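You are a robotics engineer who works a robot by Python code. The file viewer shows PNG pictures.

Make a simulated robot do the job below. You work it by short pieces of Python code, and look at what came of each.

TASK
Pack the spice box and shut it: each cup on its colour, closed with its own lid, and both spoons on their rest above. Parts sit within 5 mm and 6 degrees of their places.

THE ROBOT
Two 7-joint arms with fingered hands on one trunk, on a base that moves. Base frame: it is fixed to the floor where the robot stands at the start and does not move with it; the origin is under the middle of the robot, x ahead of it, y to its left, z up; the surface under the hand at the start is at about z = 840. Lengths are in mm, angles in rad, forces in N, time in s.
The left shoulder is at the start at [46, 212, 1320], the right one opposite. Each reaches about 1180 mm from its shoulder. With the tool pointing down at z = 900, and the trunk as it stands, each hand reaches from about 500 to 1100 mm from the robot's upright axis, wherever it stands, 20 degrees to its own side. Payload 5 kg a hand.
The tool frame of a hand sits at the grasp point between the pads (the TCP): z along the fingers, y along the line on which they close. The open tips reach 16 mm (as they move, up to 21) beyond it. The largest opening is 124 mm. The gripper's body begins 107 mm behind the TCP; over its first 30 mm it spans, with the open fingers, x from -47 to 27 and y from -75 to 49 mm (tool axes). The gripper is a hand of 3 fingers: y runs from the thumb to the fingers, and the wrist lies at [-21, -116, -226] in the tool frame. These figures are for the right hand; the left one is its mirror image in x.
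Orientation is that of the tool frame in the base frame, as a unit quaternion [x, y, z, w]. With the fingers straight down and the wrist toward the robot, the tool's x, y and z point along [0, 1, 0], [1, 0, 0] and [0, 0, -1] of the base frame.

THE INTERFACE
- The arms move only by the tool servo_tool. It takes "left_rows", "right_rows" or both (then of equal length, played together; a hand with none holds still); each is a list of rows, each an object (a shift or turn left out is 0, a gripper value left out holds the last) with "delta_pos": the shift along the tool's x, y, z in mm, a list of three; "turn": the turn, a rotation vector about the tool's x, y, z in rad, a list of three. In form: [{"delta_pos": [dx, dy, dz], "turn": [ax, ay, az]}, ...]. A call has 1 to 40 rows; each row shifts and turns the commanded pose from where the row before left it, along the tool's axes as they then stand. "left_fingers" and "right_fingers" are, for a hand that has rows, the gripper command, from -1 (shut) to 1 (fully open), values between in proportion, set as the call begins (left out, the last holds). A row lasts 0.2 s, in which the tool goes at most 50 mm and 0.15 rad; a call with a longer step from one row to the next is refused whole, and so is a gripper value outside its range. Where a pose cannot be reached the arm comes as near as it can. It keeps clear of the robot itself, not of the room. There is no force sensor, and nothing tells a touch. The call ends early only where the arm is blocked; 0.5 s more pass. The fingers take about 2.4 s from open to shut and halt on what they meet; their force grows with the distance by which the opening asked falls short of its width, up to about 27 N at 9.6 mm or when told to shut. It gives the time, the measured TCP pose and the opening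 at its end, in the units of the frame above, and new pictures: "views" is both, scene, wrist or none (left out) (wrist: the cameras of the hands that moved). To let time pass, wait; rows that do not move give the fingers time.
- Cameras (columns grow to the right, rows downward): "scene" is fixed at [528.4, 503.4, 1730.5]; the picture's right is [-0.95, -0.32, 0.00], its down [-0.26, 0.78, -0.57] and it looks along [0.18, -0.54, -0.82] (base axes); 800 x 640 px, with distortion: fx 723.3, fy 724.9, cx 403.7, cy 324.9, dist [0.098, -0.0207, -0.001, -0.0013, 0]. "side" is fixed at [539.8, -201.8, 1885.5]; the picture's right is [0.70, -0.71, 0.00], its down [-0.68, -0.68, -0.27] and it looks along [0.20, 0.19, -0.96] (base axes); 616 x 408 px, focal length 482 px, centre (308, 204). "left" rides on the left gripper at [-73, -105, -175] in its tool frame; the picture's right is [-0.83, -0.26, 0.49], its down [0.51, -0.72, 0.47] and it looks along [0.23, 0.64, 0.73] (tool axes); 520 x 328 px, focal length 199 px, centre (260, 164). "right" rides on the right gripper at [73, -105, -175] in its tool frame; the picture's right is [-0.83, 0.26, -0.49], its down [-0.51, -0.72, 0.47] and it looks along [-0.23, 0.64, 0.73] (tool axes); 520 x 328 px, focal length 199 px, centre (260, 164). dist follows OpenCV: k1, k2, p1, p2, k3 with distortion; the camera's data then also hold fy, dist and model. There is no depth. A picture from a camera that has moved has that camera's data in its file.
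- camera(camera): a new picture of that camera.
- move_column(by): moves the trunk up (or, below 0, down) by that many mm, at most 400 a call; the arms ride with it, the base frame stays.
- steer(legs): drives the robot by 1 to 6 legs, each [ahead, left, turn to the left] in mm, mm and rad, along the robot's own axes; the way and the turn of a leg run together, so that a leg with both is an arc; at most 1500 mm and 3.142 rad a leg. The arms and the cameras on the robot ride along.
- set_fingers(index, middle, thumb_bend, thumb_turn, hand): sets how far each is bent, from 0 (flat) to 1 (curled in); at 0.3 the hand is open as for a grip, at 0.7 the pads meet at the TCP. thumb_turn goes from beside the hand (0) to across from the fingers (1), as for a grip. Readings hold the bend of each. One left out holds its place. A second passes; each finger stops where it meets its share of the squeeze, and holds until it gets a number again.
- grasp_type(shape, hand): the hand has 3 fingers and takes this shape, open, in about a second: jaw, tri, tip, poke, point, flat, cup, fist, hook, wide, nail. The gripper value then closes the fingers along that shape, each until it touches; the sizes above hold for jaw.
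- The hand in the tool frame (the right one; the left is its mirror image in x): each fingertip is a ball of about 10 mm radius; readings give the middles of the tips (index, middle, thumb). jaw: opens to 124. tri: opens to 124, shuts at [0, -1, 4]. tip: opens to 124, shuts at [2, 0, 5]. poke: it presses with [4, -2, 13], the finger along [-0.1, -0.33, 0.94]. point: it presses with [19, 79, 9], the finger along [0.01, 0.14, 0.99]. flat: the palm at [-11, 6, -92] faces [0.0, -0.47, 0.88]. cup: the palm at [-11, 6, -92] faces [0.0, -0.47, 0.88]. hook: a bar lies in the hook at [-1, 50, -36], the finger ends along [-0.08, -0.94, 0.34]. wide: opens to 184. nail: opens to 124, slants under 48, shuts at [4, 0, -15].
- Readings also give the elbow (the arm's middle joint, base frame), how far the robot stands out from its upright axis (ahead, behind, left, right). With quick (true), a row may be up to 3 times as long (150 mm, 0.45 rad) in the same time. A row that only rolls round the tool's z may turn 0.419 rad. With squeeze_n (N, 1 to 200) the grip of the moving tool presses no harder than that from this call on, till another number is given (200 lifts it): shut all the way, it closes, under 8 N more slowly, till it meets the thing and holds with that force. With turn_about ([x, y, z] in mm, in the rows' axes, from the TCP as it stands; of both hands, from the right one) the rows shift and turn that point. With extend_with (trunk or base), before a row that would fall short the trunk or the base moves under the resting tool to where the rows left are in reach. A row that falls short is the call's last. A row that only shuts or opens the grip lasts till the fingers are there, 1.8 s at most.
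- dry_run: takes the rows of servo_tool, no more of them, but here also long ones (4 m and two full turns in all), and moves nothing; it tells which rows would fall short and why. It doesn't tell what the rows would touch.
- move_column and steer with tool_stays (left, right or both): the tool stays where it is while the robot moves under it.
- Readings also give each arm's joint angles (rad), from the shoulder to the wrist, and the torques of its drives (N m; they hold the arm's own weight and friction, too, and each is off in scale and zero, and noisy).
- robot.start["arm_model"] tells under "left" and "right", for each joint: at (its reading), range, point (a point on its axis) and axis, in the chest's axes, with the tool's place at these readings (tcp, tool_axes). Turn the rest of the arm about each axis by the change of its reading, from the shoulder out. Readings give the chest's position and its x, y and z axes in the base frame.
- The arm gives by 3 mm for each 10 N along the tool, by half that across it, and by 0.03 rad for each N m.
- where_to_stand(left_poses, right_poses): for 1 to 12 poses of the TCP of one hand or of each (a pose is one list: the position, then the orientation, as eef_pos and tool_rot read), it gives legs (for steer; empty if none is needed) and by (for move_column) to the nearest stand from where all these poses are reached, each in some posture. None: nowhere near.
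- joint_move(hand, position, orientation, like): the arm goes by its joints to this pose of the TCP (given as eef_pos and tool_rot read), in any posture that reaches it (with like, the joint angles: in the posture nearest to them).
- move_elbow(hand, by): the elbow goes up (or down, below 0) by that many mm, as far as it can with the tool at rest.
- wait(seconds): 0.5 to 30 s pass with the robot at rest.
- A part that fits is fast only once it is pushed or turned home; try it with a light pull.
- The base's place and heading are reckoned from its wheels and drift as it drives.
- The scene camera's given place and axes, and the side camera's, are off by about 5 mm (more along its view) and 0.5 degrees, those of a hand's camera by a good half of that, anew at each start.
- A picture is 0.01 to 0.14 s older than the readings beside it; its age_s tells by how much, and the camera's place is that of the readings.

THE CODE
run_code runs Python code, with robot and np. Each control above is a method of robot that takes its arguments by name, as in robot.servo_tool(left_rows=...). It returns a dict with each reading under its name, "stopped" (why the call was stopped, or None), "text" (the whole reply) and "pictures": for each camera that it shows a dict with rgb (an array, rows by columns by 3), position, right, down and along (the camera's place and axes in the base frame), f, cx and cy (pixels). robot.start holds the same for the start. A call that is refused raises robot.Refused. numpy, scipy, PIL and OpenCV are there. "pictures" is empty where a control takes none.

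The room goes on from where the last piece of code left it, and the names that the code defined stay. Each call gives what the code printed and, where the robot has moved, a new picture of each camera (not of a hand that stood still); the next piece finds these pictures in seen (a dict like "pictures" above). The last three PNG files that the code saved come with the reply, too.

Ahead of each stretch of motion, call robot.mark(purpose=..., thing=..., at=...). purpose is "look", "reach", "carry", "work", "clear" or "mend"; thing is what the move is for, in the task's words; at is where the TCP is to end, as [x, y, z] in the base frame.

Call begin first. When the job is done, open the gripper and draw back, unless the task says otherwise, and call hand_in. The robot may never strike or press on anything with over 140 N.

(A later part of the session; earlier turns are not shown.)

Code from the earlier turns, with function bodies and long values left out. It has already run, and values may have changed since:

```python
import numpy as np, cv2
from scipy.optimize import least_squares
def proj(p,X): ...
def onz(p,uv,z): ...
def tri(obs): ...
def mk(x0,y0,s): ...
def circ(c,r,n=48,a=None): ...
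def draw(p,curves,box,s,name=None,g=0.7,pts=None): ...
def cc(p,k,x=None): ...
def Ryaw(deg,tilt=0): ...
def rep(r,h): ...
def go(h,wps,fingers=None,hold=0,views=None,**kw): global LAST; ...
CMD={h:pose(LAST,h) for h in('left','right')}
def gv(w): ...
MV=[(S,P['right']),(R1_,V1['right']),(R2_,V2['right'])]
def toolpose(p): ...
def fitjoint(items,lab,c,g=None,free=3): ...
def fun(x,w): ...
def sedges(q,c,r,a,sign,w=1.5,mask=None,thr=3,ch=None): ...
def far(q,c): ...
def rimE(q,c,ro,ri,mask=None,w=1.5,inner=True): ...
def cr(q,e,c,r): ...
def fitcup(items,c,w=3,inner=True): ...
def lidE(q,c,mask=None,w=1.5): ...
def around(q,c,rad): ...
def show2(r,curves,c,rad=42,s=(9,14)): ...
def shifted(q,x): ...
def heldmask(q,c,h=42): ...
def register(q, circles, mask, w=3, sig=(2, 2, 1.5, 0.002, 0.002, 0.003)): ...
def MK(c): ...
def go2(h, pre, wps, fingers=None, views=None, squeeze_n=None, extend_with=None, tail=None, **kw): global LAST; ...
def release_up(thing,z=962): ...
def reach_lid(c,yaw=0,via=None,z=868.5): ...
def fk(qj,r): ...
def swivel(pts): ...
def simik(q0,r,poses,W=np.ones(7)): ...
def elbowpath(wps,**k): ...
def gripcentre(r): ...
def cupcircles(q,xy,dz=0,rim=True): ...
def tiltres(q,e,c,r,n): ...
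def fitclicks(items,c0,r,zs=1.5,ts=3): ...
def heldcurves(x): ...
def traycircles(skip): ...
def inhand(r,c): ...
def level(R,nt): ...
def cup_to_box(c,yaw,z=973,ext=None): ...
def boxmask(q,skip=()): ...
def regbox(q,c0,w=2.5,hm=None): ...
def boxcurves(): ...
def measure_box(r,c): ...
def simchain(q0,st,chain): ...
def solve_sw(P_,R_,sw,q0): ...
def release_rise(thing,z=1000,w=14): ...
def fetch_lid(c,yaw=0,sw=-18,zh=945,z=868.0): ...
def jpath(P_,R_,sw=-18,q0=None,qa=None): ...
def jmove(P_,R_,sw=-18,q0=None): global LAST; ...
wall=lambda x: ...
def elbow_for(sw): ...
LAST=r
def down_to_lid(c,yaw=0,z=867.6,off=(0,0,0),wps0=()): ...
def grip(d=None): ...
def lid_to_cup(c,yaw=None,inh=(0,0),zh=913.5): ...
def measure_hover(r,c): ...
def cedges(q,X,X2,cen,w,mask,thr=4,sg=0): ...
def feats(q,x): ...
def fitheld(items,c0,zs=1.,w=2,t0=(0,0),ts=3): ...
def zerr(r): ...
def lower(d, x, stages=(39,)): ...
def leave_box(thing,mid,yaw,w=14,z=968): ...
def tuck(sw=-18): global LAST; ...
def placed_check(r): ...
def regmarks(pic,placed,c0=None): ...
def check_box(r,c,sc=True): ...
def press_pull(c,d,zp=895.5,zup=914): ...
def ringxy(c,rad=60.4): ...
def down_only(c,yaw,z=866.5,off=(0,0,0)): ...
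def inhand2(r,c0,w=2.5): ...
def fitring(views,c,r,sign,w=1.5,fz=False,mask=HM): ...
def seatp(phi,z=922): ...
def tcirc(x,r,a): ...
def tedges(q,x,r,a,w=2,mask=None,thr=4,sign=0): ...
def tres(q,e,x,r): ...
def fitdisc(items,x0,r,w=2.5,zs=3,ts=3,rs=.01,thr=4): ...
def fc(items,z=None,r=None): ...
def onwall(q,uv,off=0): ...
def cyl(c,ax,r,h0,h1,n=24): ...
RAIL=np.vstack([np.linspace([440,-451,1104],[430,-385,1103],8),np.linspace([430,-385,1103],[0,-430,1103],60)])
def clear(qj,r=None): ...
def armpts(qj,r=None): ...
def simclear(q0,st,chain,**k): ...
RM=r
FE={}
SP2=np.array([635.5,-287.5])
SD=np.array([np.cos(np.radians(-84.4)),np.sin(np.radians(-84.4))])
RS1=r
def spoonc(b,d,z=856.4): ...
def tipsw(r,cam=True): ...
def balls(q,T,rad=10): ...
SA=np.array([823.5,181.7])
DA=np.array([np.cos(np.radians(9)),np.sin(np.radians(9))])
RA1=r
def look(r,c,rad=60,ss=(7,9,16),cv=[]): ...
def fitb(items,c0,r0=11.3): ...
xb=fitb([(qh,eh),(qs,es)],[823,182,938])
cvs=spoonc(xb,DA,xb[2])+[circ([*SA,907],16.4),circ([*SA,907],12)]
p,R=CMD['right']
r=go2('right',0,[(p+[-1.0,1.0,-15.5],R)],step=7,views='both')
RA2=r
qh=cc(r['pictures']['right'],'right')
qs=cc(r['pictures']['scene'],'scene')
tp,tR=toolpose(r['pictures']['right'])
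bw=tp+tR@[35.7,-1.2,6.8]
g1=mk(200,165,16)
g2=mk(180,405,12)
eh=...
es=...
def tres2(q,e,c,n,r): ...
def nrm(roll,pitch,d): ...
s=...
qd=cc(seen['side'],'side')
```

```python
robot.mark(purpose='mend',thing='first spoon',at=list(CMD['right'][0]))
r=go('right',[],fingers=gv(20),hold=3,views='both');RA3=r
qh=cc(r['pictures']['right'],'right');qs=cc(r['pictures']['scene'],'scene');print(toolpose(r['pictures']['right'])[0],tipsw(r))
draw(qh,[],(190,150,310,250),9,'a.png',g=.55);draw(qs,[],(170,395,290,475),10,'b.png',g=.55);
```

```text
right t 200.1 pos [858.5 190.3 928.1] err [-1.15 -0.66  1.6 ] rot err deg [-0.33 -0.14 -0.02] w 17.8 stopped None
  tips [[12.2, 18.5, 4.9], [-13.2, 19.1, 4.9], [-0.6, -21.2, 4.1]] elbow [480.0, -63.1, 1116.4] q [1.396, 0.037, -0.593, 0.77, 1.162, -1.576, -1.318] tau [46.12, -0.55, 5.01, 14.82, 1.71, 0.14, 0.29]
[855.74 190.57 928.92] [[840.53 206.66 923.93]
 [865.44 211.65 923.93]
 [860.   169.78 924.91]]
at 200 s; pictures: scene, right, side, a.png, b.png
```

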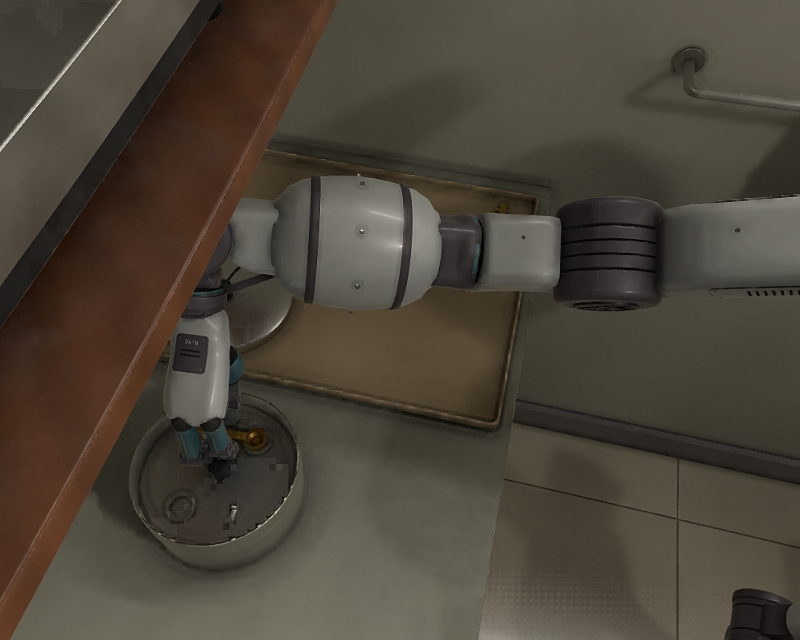

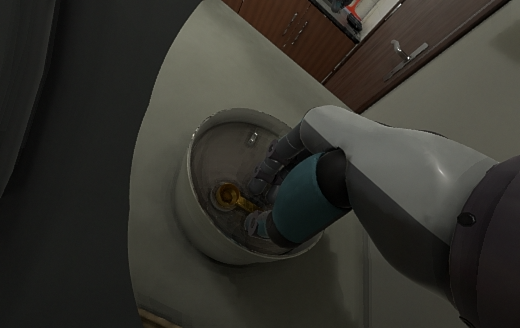

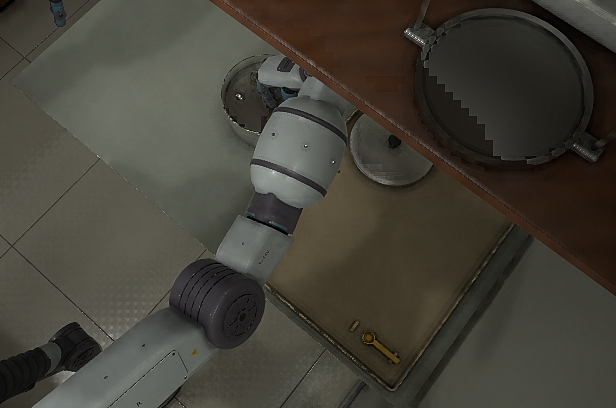

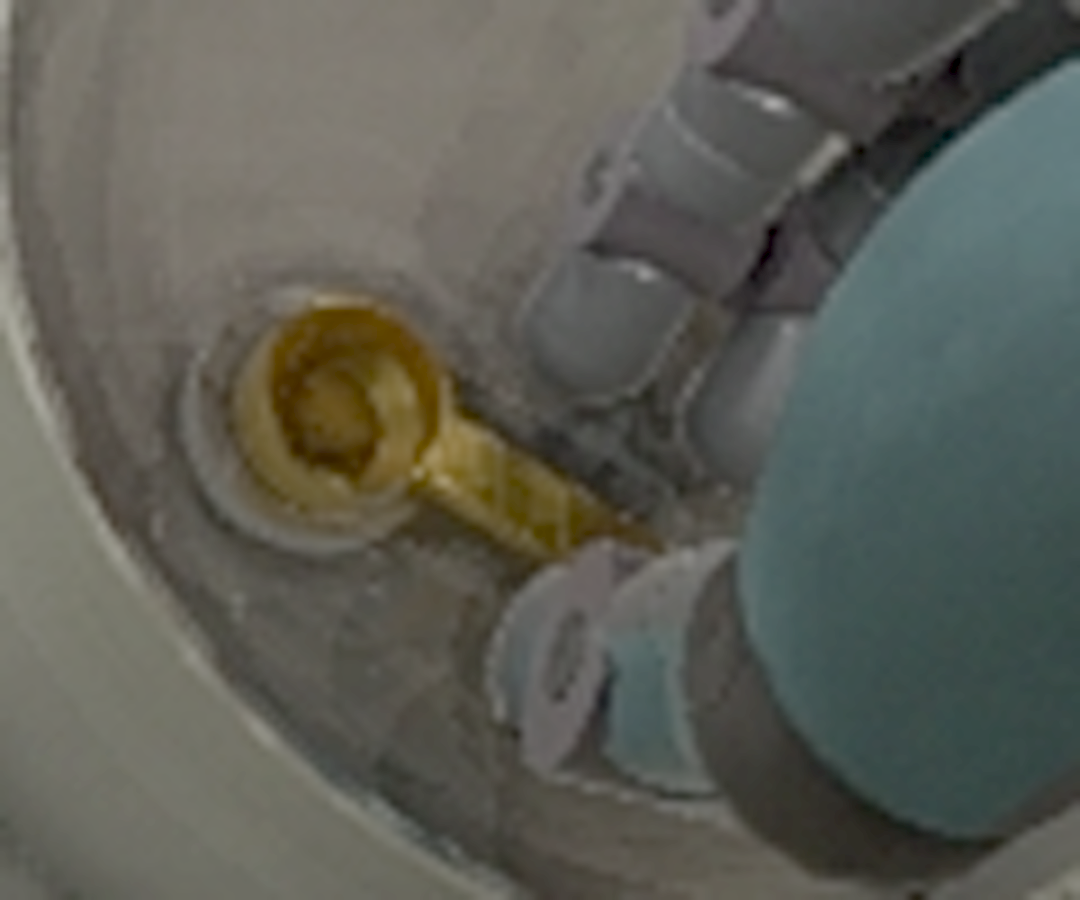

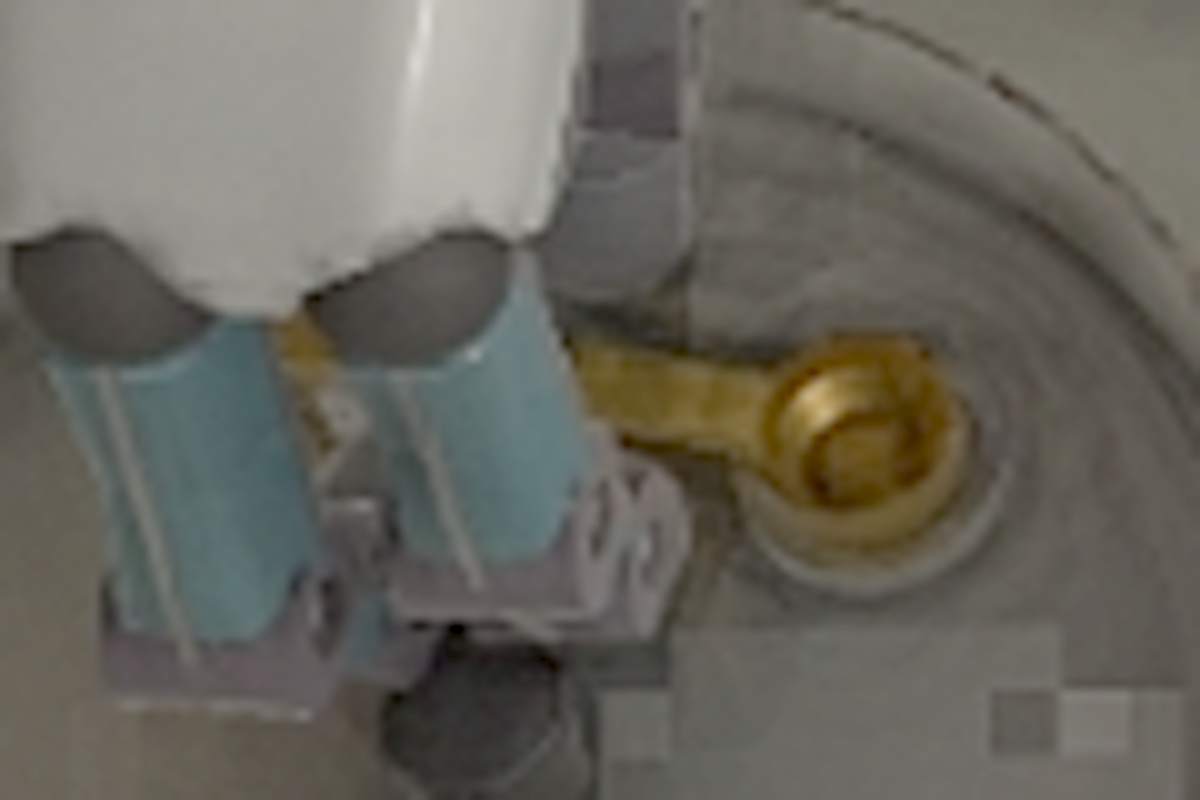

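```python
g1=mk(190,150,9);g2=mk(170,395,10)
X,e=tri([(qh,g1(357,395)),(qs,g2(862,422))]);print('bowl',X,e)
cvs=spoonc([823.9,182.4],DA,916)+[np.array([FE['Ain'],FE['Aout']])]
draw(qs,cvs,(170,395,290,475),10,'b.png',g=.55)
G2=SP2+35*SD;print(G2)
for nm,P_ in(('s2',[*G2,861]),('s2up',[*G2,880]),('near',[655,-262,893])):
    for sw in(-35,-20,-12,-6,0):
        qq=solve_sw(np.array(P_),Ryaw(5.6),sw,np.array([.3,.3,-.3,2.1,.5,-1.6,.2]));c=clear(qq);print(nm,sw,fk(qq,LAST)[2][3].round(),{k:c[k] for k in('wrist','neck','bulge','elbow')})
p,R=CMD['right']
for M in([785,40,965],[770,-60,950],[740,-120,935],[720,-160,925],[700,-200,915]):
    print(M);simclear(LAST['right_joint angles'],CMD['right'],[('out',[([p[0],p[1],975],R),(M,Ryaw(5.6))])])
for rr,pp in MV[-16:]: print(round(rr['time']),rr['right_eef_pos'],round(swivel(fk(rr['right_joint angles'],rr)[2])))
```

```text
bowl [821.57 183.23 918.16] [array([1. , 0.3]), array([0.9, 0.2])]
[ 638.92 -322.33]
s2 -35 [ 112. -336.  929.] {'wrist': (44, 37), 'neck': (10, 46), 'bulge': (8, 33), 'elbow': (111, 76)}
s2 -20 [ 140. -259.  891.] {'wrist': (39, 31), 'neck': (29, 55), 'bulge': (29, 59), 'elbow': (181, 151)}
s2 -12 [ 160. -217.  878.] {'wrist': (37, 28), 'neck': (31, 61), 'bulge': (40, 73), 'elbow': (215, 192)}
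s2 -6 [ 177. -185.  873.] {'wrist': (36, 27), 'neck': (33, 65), 'bulge': (48, 84), 'elbow': (240, 221)}
s2 0 [ 195. -153.  871.] {'wrist': (34, 25), 'neck': (37, 70), 'bulge': (55, 92), 'elbow': (263, 250)}
s2up -35 [ 117. -341.  934.] {'wrist': (42, 38), 'neck': (-2, 45), 'bulge': (-4, 31), 'elbow': (104, 70)}
s2up -20 [ 147. -264.  895.] {'wrist': (36, 32), 'neck': (17, 54), 'bulge': (17, 57), 'elbow': (174, 145)}
s2up -12 [ 167. -222.  882.] {'wrist': (34, 29), 'neck': (27, 60), 'bulge': (27, 71), 'elbow': (209, 186)}
s2up -6 [ 184. -190.  877.] {'wrist': (33, 27), 'neck': (29, 64), 'bulge': (36, 82), 'elbow': (233, 216)}
s2up 0 [ 203. -158.  875.] {'wrist': (31, 25), 'neck': (30, 70), 'bulge': (44, 91), 'elbow': (257, 245)}
near -35 [ 141. -334.  934.] {'wrist': (76, 98), 'neck': (39, 96), 'bulge': (14, 69), 'elbow': (107, 76)}
near -20 [ 163. -253.  893.] {'wrist': (73, 94), 'neck': (55, 107), 'bulge': (46, 101), 'elbow': (182, 157)}
near -12 [ 179. -207.  880.] {'wrist': (72, 90), 'neck': (65, 113), 'bulge': (62, 115), 'elbow': (219, 201)}
near -6 [ 192. -173.  875.] {'wrist': (72, 88), 'neck': (74, 117), 'bulge': (71, 126), 'elbow': (246, 233)}
near 0 [ 208. -139.  873.] {'wrist': (73, 86), 'neck': (78, 122), 'bulge': (81, 138), 'elbow': (271, 266)}
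[785, 40, 965]
  out rail (166, 'elbow') wall (199, 'elbow') swivel -28 q [ 0.95  0.29 -0.45  1.76  0.31 -1.59  0.4 ] elbow [ 345. -188.  964.]
[770, -60, 950]
  out rail (133, 'upper') wall (145, 'elbow') swivel -31 q [ 0.87  0.42 -0.33  1.81  0.41 -1.54  0.31] elbow [ 304. -249.  958.]
[740, -120, 935]
  out rail (101, 'bulge') wall (111, 'elbow') swivel -33 q [ 0.77  0.5  -0.24  1.86  0.48 -1.51  0.26] elbow [ 260. -287.  951.]
[720, -160, 925]
  out rail (69, 'bulge') wall (91, 'elbow') swivel -35 q [ 0.7   0.55 -0.17  1.89  0.53 -1.48  0.23] elbow [ 230. -310.  950.]
[700, -200, 915]
  out rail (39, 'bulge') wall (73, 'elbow') swivel -36 q [ 0.63  0.6  -0.1   1.91  0.58 -1.44  0.18] elbow [ 199. -331.  951.]
155 [846.1, 298.1, 971.7] -42
156 [844.6, 299.1, 956.5] -41
158 [845.7, 297.3, 937.2] -41
159 [844.7, 296.6, 903.4] -42
164 [958.3, -112.9, 966.7] -45
166 [1018.7, -248.0, 895.1] -44
175 [848.1, 235.3, 986.8] -45
176 [846.4, 231.7, 956.2] -45
177 [844.6, 233.0, 941.3] -45
179 [843.9, 234.0, 924.9] -44
183 [783.4, 38.7, 966.1] -47
188 [625.4, -224.7, 890.1] -32
189 [630.4, -225.7, 863.6] -33
192 [628.7, -226.7, 899.7] -32
197 [859.4, 189.4, 945.8] -31
198 [858.8, 191.7, 931.8] -31
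at 200 s; pictures: b.png
```

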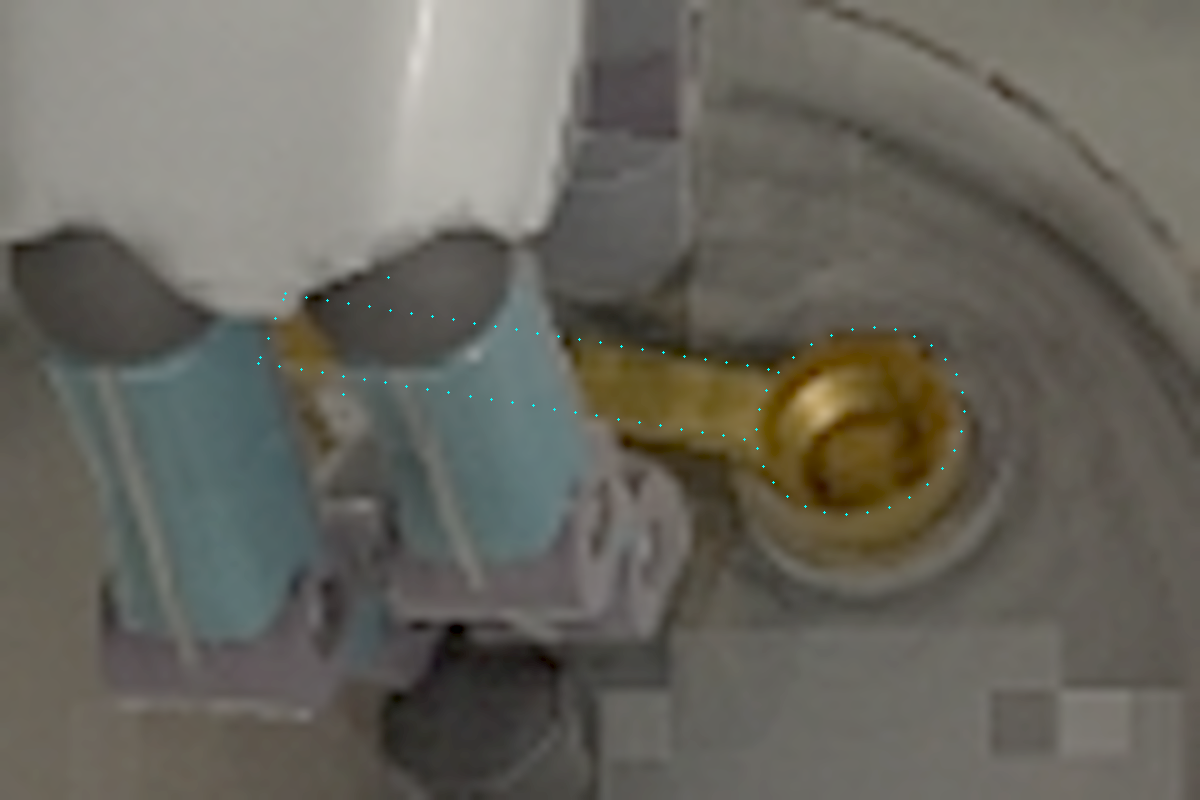

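```python
for rr,pp in MV[3:-16]: print(round(rr['time'],1),rr['right_eef_pos'],round(swivel(fk(rr['right_joint angles'],rr)[2])),rr['right_elbow'],rr['right_joint angles'][:3],rr['robot x, y, heading'][1])
print(RS1['chest position'],RS1['chest axes'],RM['chest position'])
```

```text
12.5 [695.4, -116.1, 913.3] -24 [217.8, -235.2, 904.3] [0.634, 0.372, -0.12] 146.9
13.8 [776.1, -107.6, 908.8] -22 [279.0, -213.0, 927.4] [0.784, 0.328, -0.171] 146.9
15.1 [774.2, -108.1, 903.9] -22 [274.5, -211.5, 926.6] [0.77, 0.328, -0.171] 146.9
20.9 [851.9, 231.3, 920.7] -39 [432.2, -88.0, 1030.1] [1.199, 0.099, -0.827] 147.0
22.2 [847.2, 232.5, 902.6] -38 [423.7, -85.4, 1019.4] [1.176, 0.099, -0.833] 146.9
27.5 [685.8, -15.5, 867.8] -48 [253.6, -323.4, 971.6] [0.794, 0.614, -0.646] 146.9
32.5 [784.3, -207.9, 912.8] -32 [265.2, -297.1, 965.3] [0.792, 0.522, -0.166] 147.0
33.6 [779.0, -209.3, 902.8] -32 [261.3, -298.7, 961.7] [0.77, 0.522, -0.161] 146.9
34.9 [780.7, -207.2, 914.0] -32 [260.1, -299.7, 962.2] [0.787, 0.525, -0.162] 146.9
38.8 [795.1, 208.9, 971.8] -18 [393.9, 24.5, 999.7] [1.091, -0.147, -0.611] 147.0
40.1 [793.3, 206.7, 956.8] -25 [404.8, -2.2, 1004.6] [1.119, -0.079, -0.707] 146.9
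41.1 [792.9, 206.5, 937.9] -31 [412.9, -22.0, 1013.1] [1.141, -0.033, -0.787] 146.9
42.4 [792.0, 205.1, 902.9] -34 [408.9, -37.8, 1007.5] [1.133, -0.003, -0.845] 147.0
53.0 [621.0, -126.5, 868.8] -22 [128.3, -222.8, 877.3] [0.422, 0.344, -0.035] 146.9
57.6 [864.3, -298.5, 913.4] -19 [335.6, -251.3, 984.8] [0.951, 0.396, -0.003] 146.9
58.8 [863.2, -300.5, 902.3] -19 [331.7, -246.4, 980.1] [0.937, 0.394, -0.002] 146.9
59.9 [861.8, -298.9, 913.8] -19 [331.1, -253.9, 981.8] [0.949, 0.398, -0.003] 147.0
64.2 [841.0, 172.4, 972.9] -37 [423.6, -136.8, 1030.1] [1.173, 0.202, -0.719] 146.9
65.9 [841.4, 174.6, 936.6] -37 [408.7, -137.0, 1014.6] [1.136, 0.201, -0.73] 146.9
67.2 [842.6, 174.9, 904.0] -38 [401.7, -137.7, 1005.4] [1.114, 0.204, -0.752] 147.0
71.5 [748.3, -12.1, 953.5] -41 [319.3, -278.0, 988.9] [0.941, 0.497, -0.571] 147.0
75.8 [703.1, -214.3, 869.0] -27 [187.2, -267.8, 911.0] [0.569, 0.442, -0.037] 146.9
79.4 [798.2, -325.5, 913.3] -26 [272.2, -296.9, 966.9] [0.812, 0.504, -0.005] 147.0
80.9 [798.7, -323.8, 903.0] -26 [271.3, -293.2, 963.7] [0.801, 0.499, -0.005] 146.9
82.0 [797.9, -323.4, 914.7] -26 [273.3, -294.9, 967.7] [0.812, 0.504, -0.005] 147.0
86.9 [795.2, 265.0, 970.1] -38 [434.8, -107.4, 1038.8] [1.21, 0.145, -0.763] 146.9
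88.5 [794.6, 266.1, 937.3] -37 [424.5, -113.1, 1025.8] [1.176, 0.145, -0.773] 146.9
89.9 [792.3, 266.8, 903.6] -37 [411.2, -109.9, 1011.5] [1.141, 0.145, -0.784] 146.9
94.7 [746.3, -29.7, 955.2] -39 [316.8, -270.8, 977.0] [0.92, 0.48, -0.527] 146.9
99.6 [712.7, -314.8, 867.9] -27 [188.9, -292.7, 921.1] [0.579, 0.489, 0.093] 147.0
104.3 [836.6, -1.2, 913.7] -21 [339.9, -162.3, 954.4] [0.932, 0.229, -0.309] 146.9
105.7 [830.1, -1.0, 903.5] -21 [334.9, -163.5, 947.9] [0.908, 0.232, -0.307] 146.9
106.7 [829.2, -1.9, 914.6] -21 [337.7, -164.7, 952.1] [0.918, 0.234, -0.305] 147.0
109.9 [900.3, 196.8, 970.1] -28 [476.5, -70.4, 1105.5] [1.37, 0.051, -0.541] 146.9
111.1 [894.5, 200.0, 958.7] -28 [472.2, -71.8, 1097.9] [1.349, 0.054, -0.545] 146.9
112.3 [893.6, 197.4, 939.7] -28 [468.4, -73.7, 1088.1] [1.332, 0.054, -0.546] 146.9
113.8 [893.3, 197.1, 903.5] -28 [464.8, -66.8, 1078.1] [1.309, 0.044, -0.548] 146.9
119.1 [760.4, -9.1, 946.7] -33 [315.5, -230.5, 959.9] [0.899, 0.391, -0.468] 147.0
120.9 [762.4, -10.6, 868.3] -34 [288.1, -231.1, 942.5] [0.82, 0.393, -0.496] 146.9
124.2 [845.9, -99.7, 916.7] -34 [340.5, -244.5, 983.9] [0.969, 0.412, -0.417] 147.0
125.8 [845.8, -99.4, 901.9] -34 [336.2, -241.8, 978.2] [0.953, 0.408, -0.415] 147.0
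126.9 [845.2, -100.3, 915.7] -33 [335.8, -243.5, 983.0] [0.963, 0.41, -0.414] 146.9
130.6 [899.6, 265.0, 968.6] -53 [484.4, 89.8, 1201.6] [1.592, -0.265, -1.063] 146.9
131.7 [900.3, 263.8, 958.4] -59 [485.8, 88.9, 1205.6] [1.609, -0.253, -1.162] 147.0
132.9 [899.7, 264.1, 939.2] -68 [488.0, 83.6, 1210.1] [1.63, -0.251, -1.309] 147.0
134.5 [900.5, 265.8, 903.4] -71 [476.8, 111.0, 1205.9] [1.613, -0.305, -1.37] 146.9
138.6 [761.6, 97.7, 971.1] -85 [473.7, -264.2, 1230.5] [1.681, 0.503, -1.555] 147.0
144.4 [608.5, -22.2, 867.7] -34 [172.1, -269.8, 903.7] [0.548, 0.476, -0.447] 146.9
148.9 [853.7, -198.3, 912.8] -34 [324.9, -282.0, 992.9] [0.953, 0.485, -0.318] 146.9
150.0 [851.0, -198.0, 903.5] -34 [322.1, -276.8, 991.2] [0.935, 0.482, -0.316] 146.9
151.1 [849.8, -196.9, 913.6] -34 [323.5, -278.1, 988.3] [0.948, 0.485, -0.312] 147.0
[27.1, 148.0, 1325.9] [[0.9477, -0.0014, -0.319], [0.0015, 1.0, 0.0], [0.319, -0.0005, 0.9477]] [27.4, 147.9, 1325.5]
at 200 s; pictures: none, as the robot has not moved
```

```python
p,R=CMD['right'];M=[725,-150,928]
wps=[([p[0],p[1],975],R),([790,20,968],Ryaw(45)),(M,Ryaw(5.6))]
simclear(LAST['right_joint angles'],CMD['right'],[('out',wps)])
robot.mark(purpose='clear',thing='first spoon',at=M)
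r=go2('right',0,[([p[0],p[1],p[2]+16],R)],step=8,ease=False,tail=[(wps,dict(step=36,blend=25))],views='both');RM2=r
print(swivel(fk(r['right_joint angles'],r)[2]),clear(r['right_joint angles']))
qs=cc(r['pictures']['scene'],'scene');qd=cc(robot.camera(camera='side')['pictures']['side'],'side');qh=cc(r['pictures']['right'],'right')
draw(qs,[],(180,400,290,470),11,'a.png',g=.55);draw(qd,[],(250,80,310,140),17,'b.png',g=.55);b=around(qh,[855,187,925],60);draw(qh,[],b,14,'c.png',g=.55);print(b)
```

```text
out rail (74, 'bulge') wall (94, 'elbow') swivel -35 q [ 0.72  0.55 -0.2   1.88  0.52 -1.48  0.24] elbow [ 238. -306.  951.]
right t 204.6 pos [ 722.6 -150.1  930.6] err [-2.4 -0.1  2.6] rot err deg [-0.25  0.07 -0.09] w 17.8 stopped None
  tips [[12.2, 18.5, 4.9], [-13.2, 19.1, 4.9], [-0.6, -21.2, 4.1]] elbow [235.4, -310.9, 955.9] q [0.717, 0.548, -0.197, 1.892, 0.517, -1.489, 0.246] tau [27.73, 13.21, 7.27, 12.77, -0.16, 1.07, 0.05]
  cam-tool [ 722.73 -149.74  931.39]
-34.65390854082351 {'wrist': (209, 197), 'neck': (168, 186), 'bulge': (74, 137), 'fore': (95, 112), 'elbow': (104, 93), 'upper': (100, 144), 'hand': (235, 207)}
(np.float64(-8.817078174165943), np.float64(-91.83317267642497), np.float64(135.9001296678256), np.float64(43.58530851235618))
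at 205 s; pictures: scene, right, side, a.png, b.png, c.png
```

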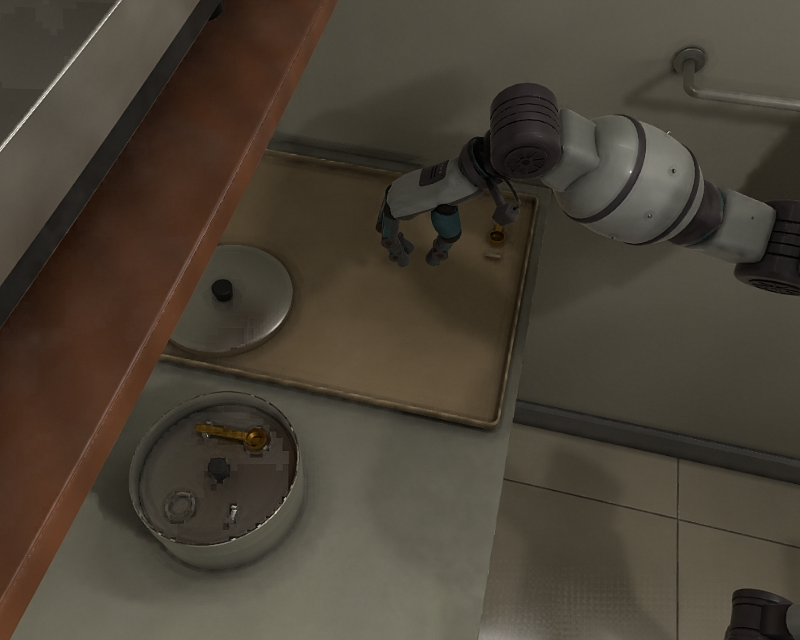

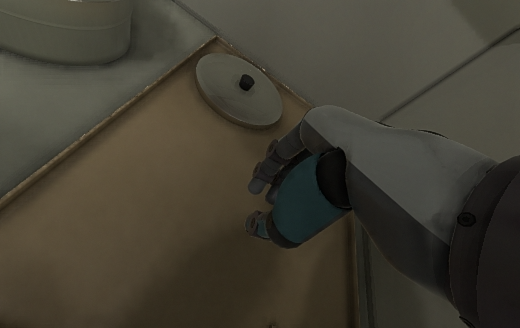

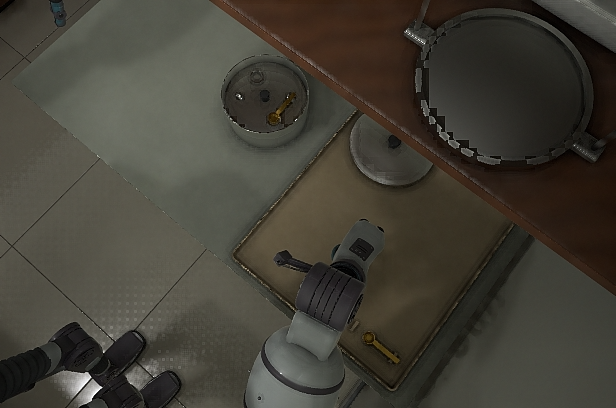

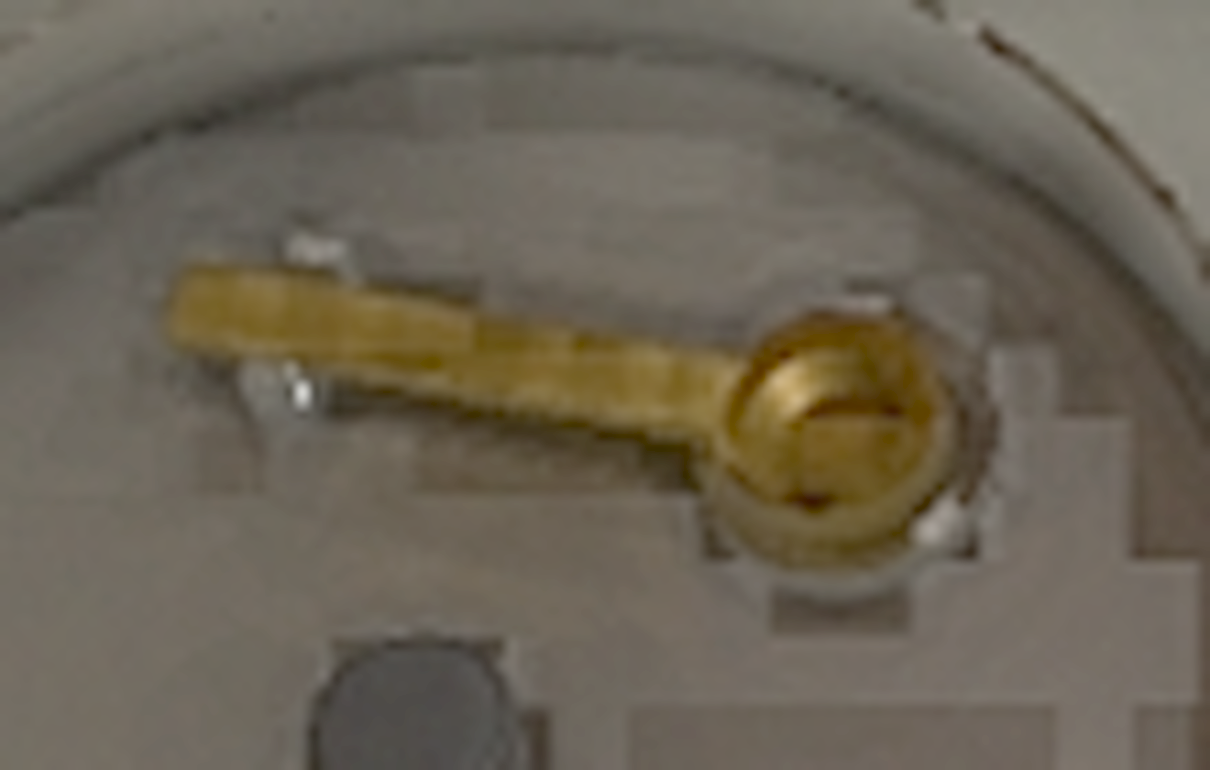

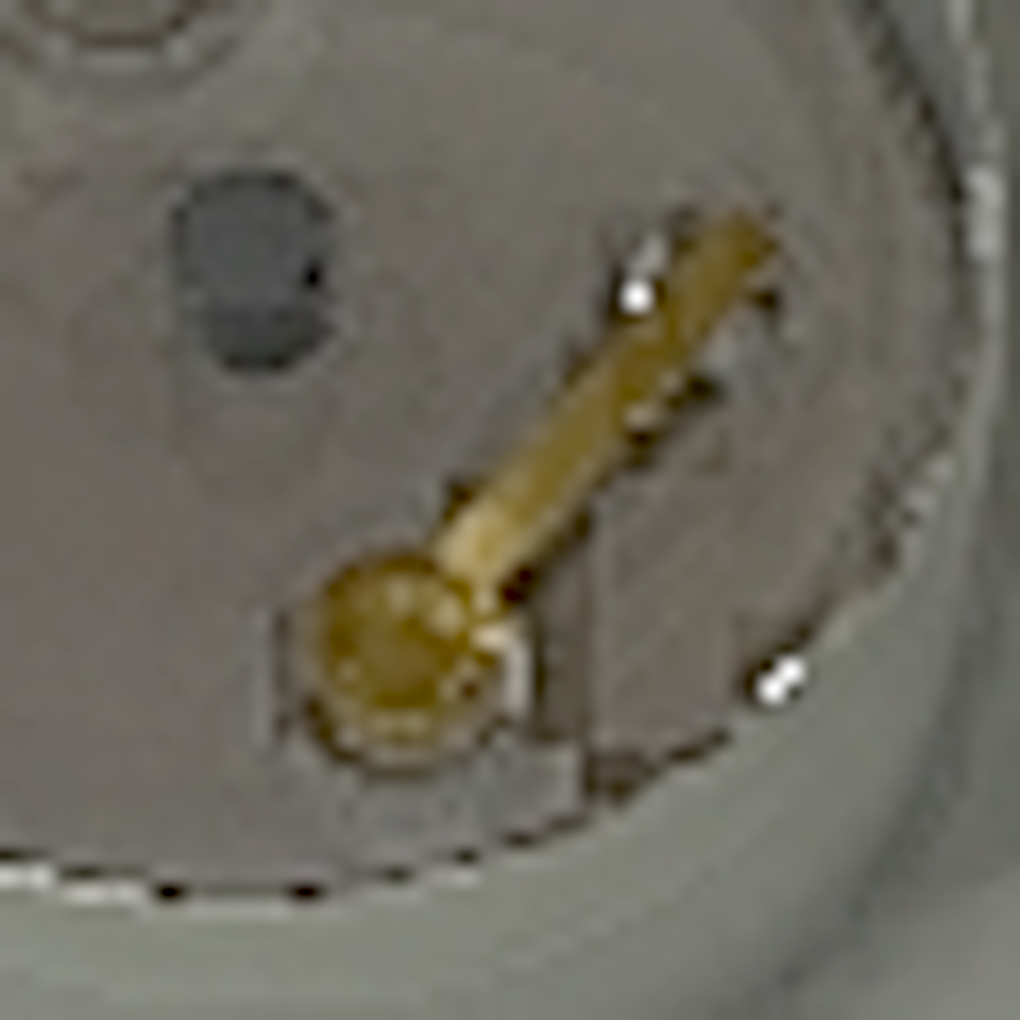

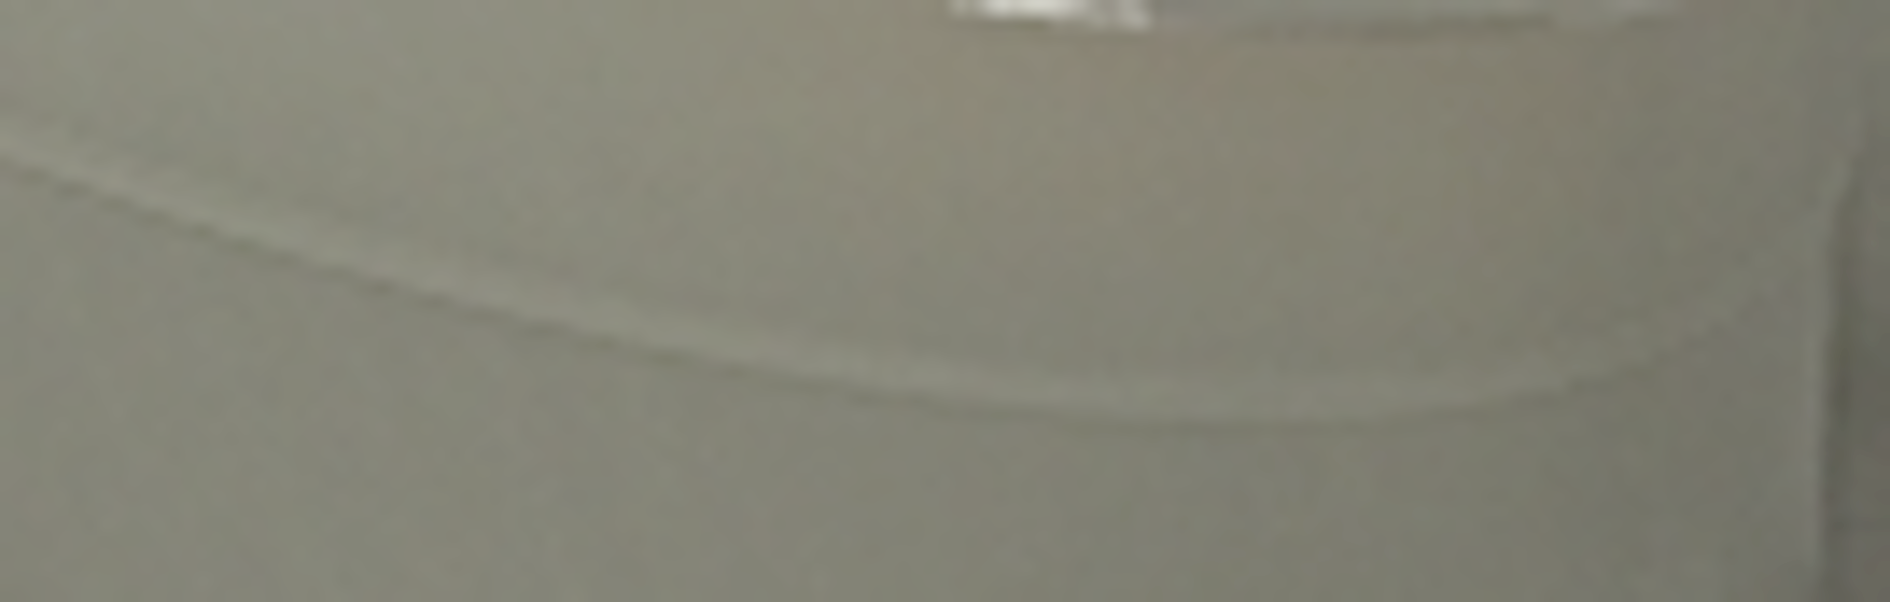

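```python
robot.mark(purpose='reach',thing='second spoon',at=[*G2,861])
by=elbow_for(0);LAST=robot.move_elbow(hand='right',by=by-2);rep(LAST,'right');print(swivel(fk(LAST['right_joint angles'],LAST)[2]))
wps=[([652,-275,890],Ryaw(5.6)),([G2[0]+3.5,G2[1]+1,879],Ryaw(5.6))]
simclear(LAST['right_joint angles'],CMD['right'],[('near',wps[:1]),('s2',wps[1:])])
```

```text
swivel now -35 to [ 261.63 -108.36  892.17] q [ 0.71  0.08  0.19  1.89  0.18 -1.66 -0.23]
right t 206.3 pos [ 722.4 -150.4  930.2] err [-2.6 -0.4  2.2] rot err deg [-0.25  0.07 -0.09] w 17.8 stopped None
  tips [[12.2, 18.5, 4.9], [-13.2, 19.1, 4.9], [-0.6, -21.2, 4.1]] elbow [257.5, -146.6, 893.8] q [0.703, 0.161, 0.122, 1.892, 0.243, -1.646, -0.141] tau [28.78, 7.91, -0.05, 14.61, 0.34, 1.14, 0.17]
-6.109724226608197
  near rail (55, 'bulge') wall (77, 'wrist') swivel -11 q [ 0.54  0.27  0.33  1.93  0.43 -1.6  -0.28] elbow [ 178. -205.  879.]
  s2 rail (27, 'bulge') wall (30, 'wrist') swivel -13 q [ 0.52  0.31  0.4   1.88  0.49 -1.57 -0.34] elbow [ 168. -225.  883.]
at 206 s; pictures: scene, side
```

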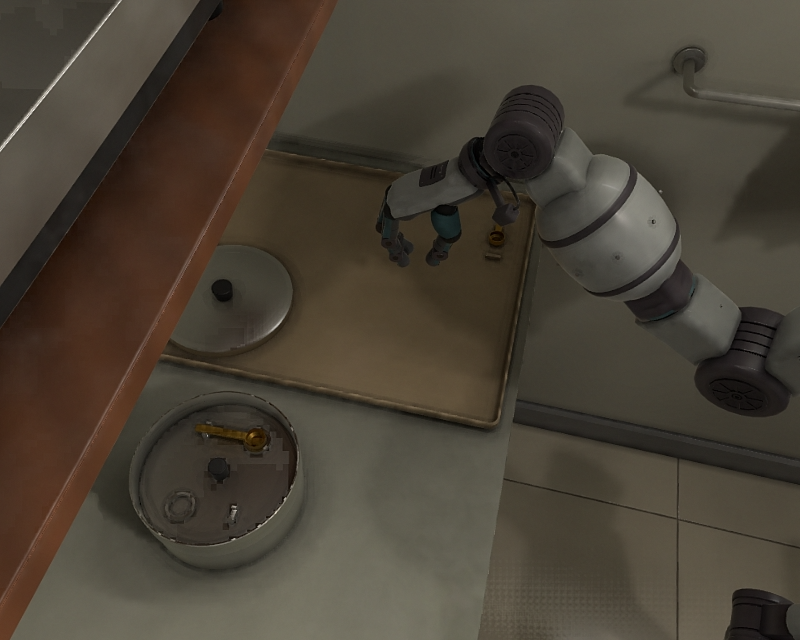

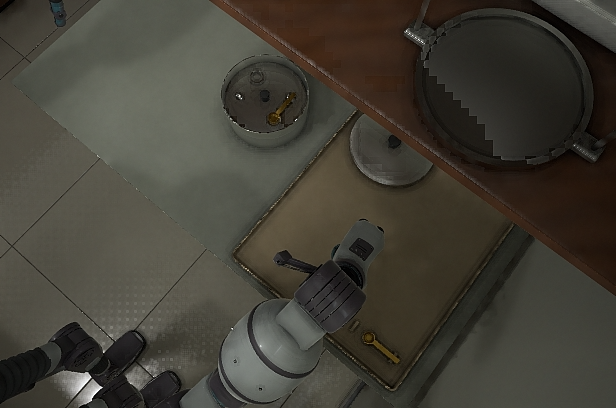

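```python
r=go2('right',0,[([650,-278,884],Ryaw(5.6))],fingers=gv(24),views='both');RS2a=r
print(swivel(fk(r['right_joint angles'],r)[2]),clear(r['right_joint angles']))
wps=[([G2[0]+3.5,G2[1]+1,876],Ryaw(5.6))]
simclear(LAST['right_joint angles'],CMD['right'],[('s2',wps)])
qh=cc(r['pictures']['right'],'right');qs=cc(r['pictures']['scene'],'scene');cv=spoonc(SP2,SD,855)
b=around(qh,[*G2,866],55);draw(qh,cv,b,9,'a.png',g=.6);draw(qs,list(armpts(r['right_joint angles']).values())+[RAIL],(440,0,800,330),3,'b.png',g=.6);
```

```text
right t 207.7 pos [ 647.  -280.   888.1] err [-3.  -2.   4.1] rot err deg [-0.24 -0.09 -0.01] w 21.6 stopped None
  tips [[11.8, 21.3, 4.8], [-13.1, 21.3, 5.3], [0.5, -22.6, 4.3]] elbow [164.0, -228.4, 884.5] q [0.511, 0.326, 0.305, 1.932, 0.476, -1.566, -0.234] tau [21.47, 15.23, 3.09, 15.05, 0.61, 1.1, 0.14]
  cam-tool [ 647.58 -277.43  887.84]
-15.173081501592874 {'wrist': (57, 76), 'neck': (50, 98), 'bulge': (47, 99), 'fore': (155, 153), 'elbow': (204, 181), 'upper': (186, 217), 'hand': (104, 87)}
  s2 rail (24, 'bulge') wall (31, 'wrist') swivel -17 q [ 0.5   0.36  0.36  1.88  0.53 -1.53 -0.29] elbow [ 156. -245.  888.]
at 208 s; pictures: scene, right, side, a.png, b.png
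```

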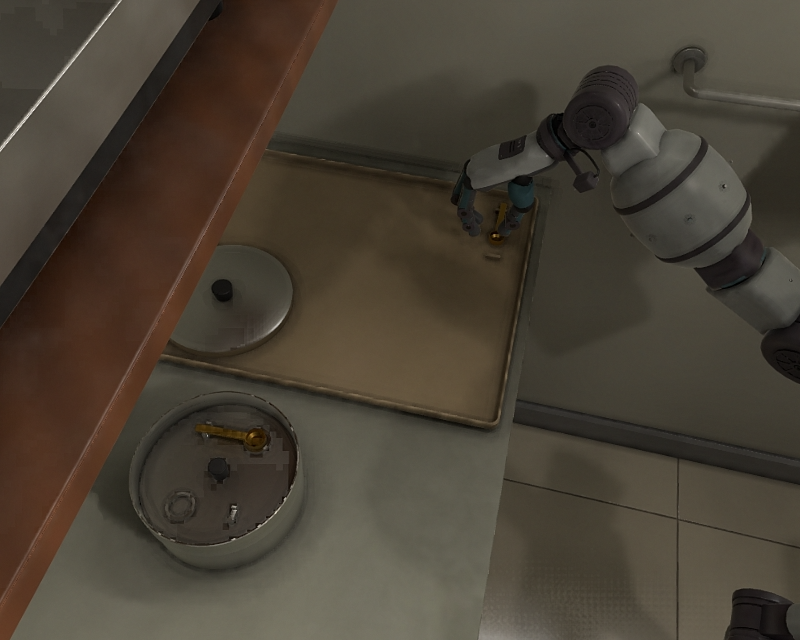

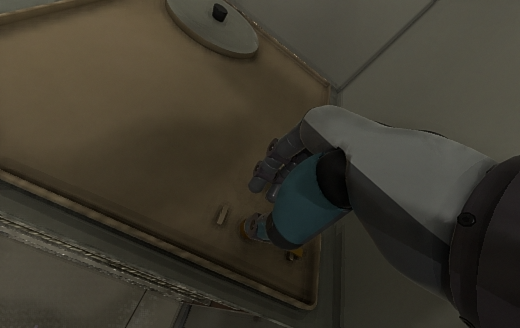

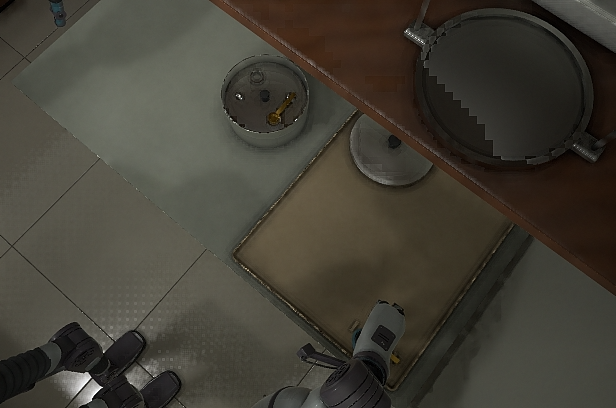

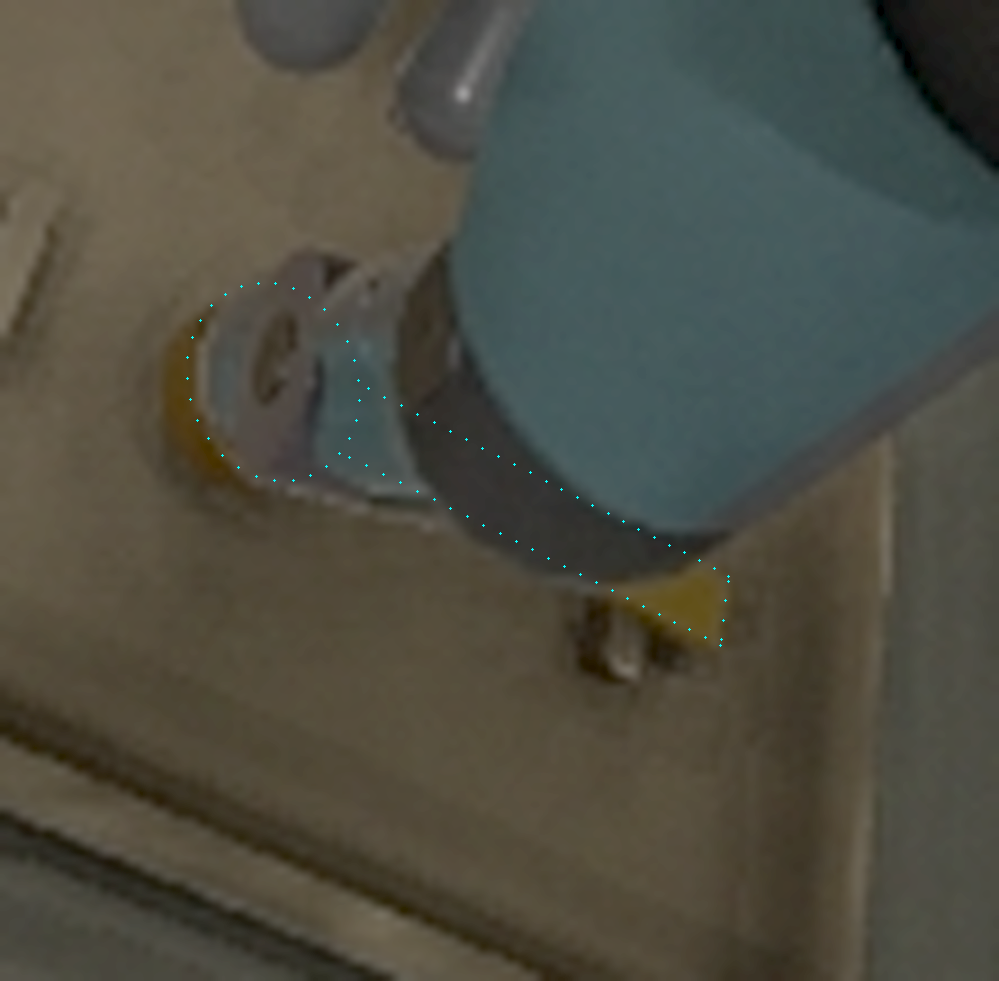

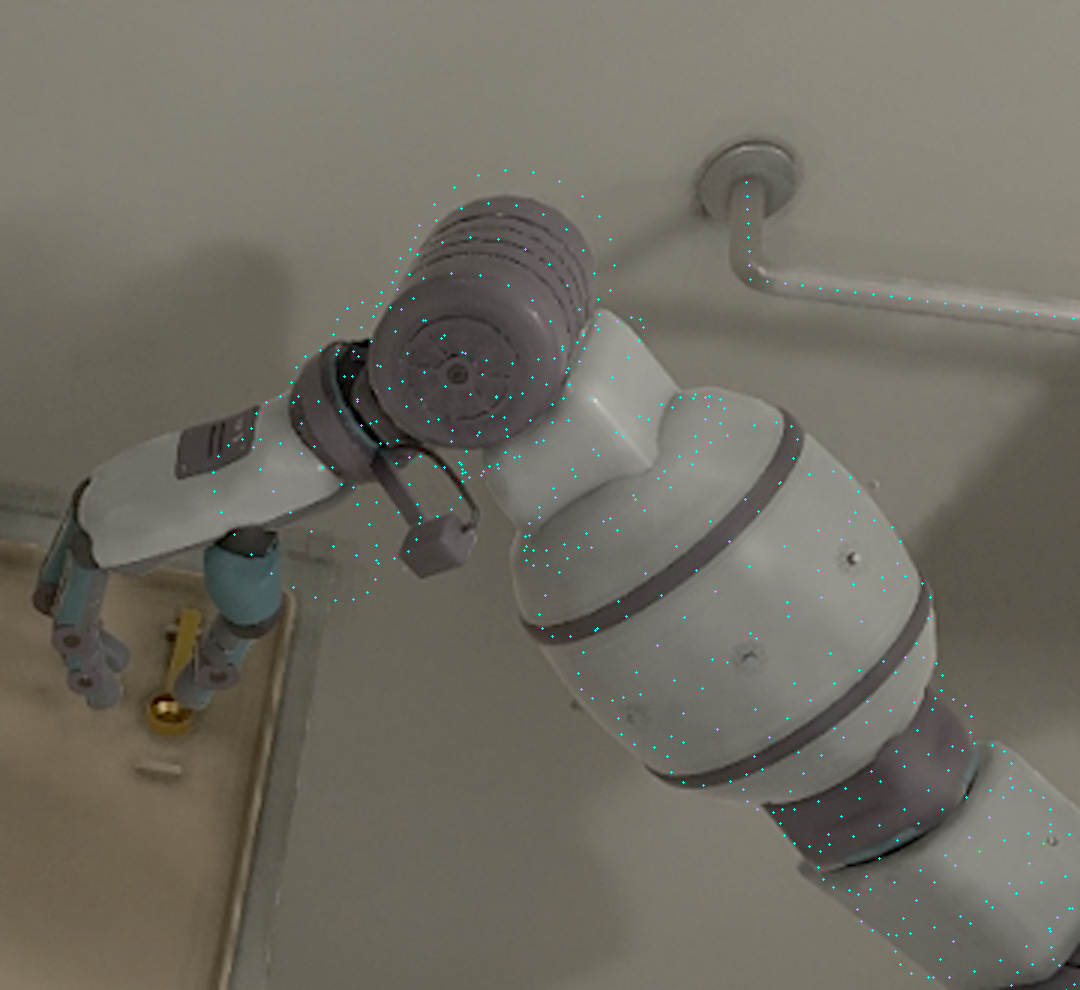

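```python
wps=[([G2[0]+3.0,G2[1]+1.2,873],Ryaw(5.6)),([G2[0]+2.8,G2[1]+0.7,860.5],Ryaw(5.6))]
r=go2('right',0,wps,step=14,blend=6,views='both');RS2b=r
print(swivel(fk(r['right_joint angles'],r)[2]),clear(r['right_joint angles']),tipsw(r))
qh=cc(r['pictures']['right'],'right');qs=cc(r['pictures']['scene'],'scene')
b=around(qh,[*G2,866],55);draw(qh,cv+balls(qh,tipsw(r)),b,8,'a.png',g=.6);b=around(qs,[*G2,876],55);draw(qs,cv+balls(qs,tipsw(r)),b,12,'b.png',g=.6);
```

```text
right t 209.3 pos [ 639.2 -321.6  864.2] err [-2.52  0.03  3.7 ] rot err deg [-0.32 -0.02 -0.09] w 21.6 stopped None
  tips [[11.8, 21.3, 4.8], [-13.1, 21.3, 5.3], [0.5, -22.6, 4.3]] elbow [147.2, -243.7, 886.5] q [0.476, 0.361, 0.358, 1.869, 0.531, -1.506, -0.297] tau [22.01, 15.72, 3.63, 15.73, 0.77, 1.33, 0.09]
  cam-tool [ 638.8  -320.79  864.13]
-17.271808806410302 {'wrist': (38, 32), 'neck': (30, 58), 'bulge': (33, 65), 'fore': (146, 128), 'elbow': (193, 165), 'upper': (176, 204), 'hand': (97, 44)} [[ 658.87 -307.02  859.28]
 [ 661.26 -331.81  858.89]
 [ 616.26 -322.48  859.83]]
at 209 s; pictures: scene, right, side, a.png, b.png
```

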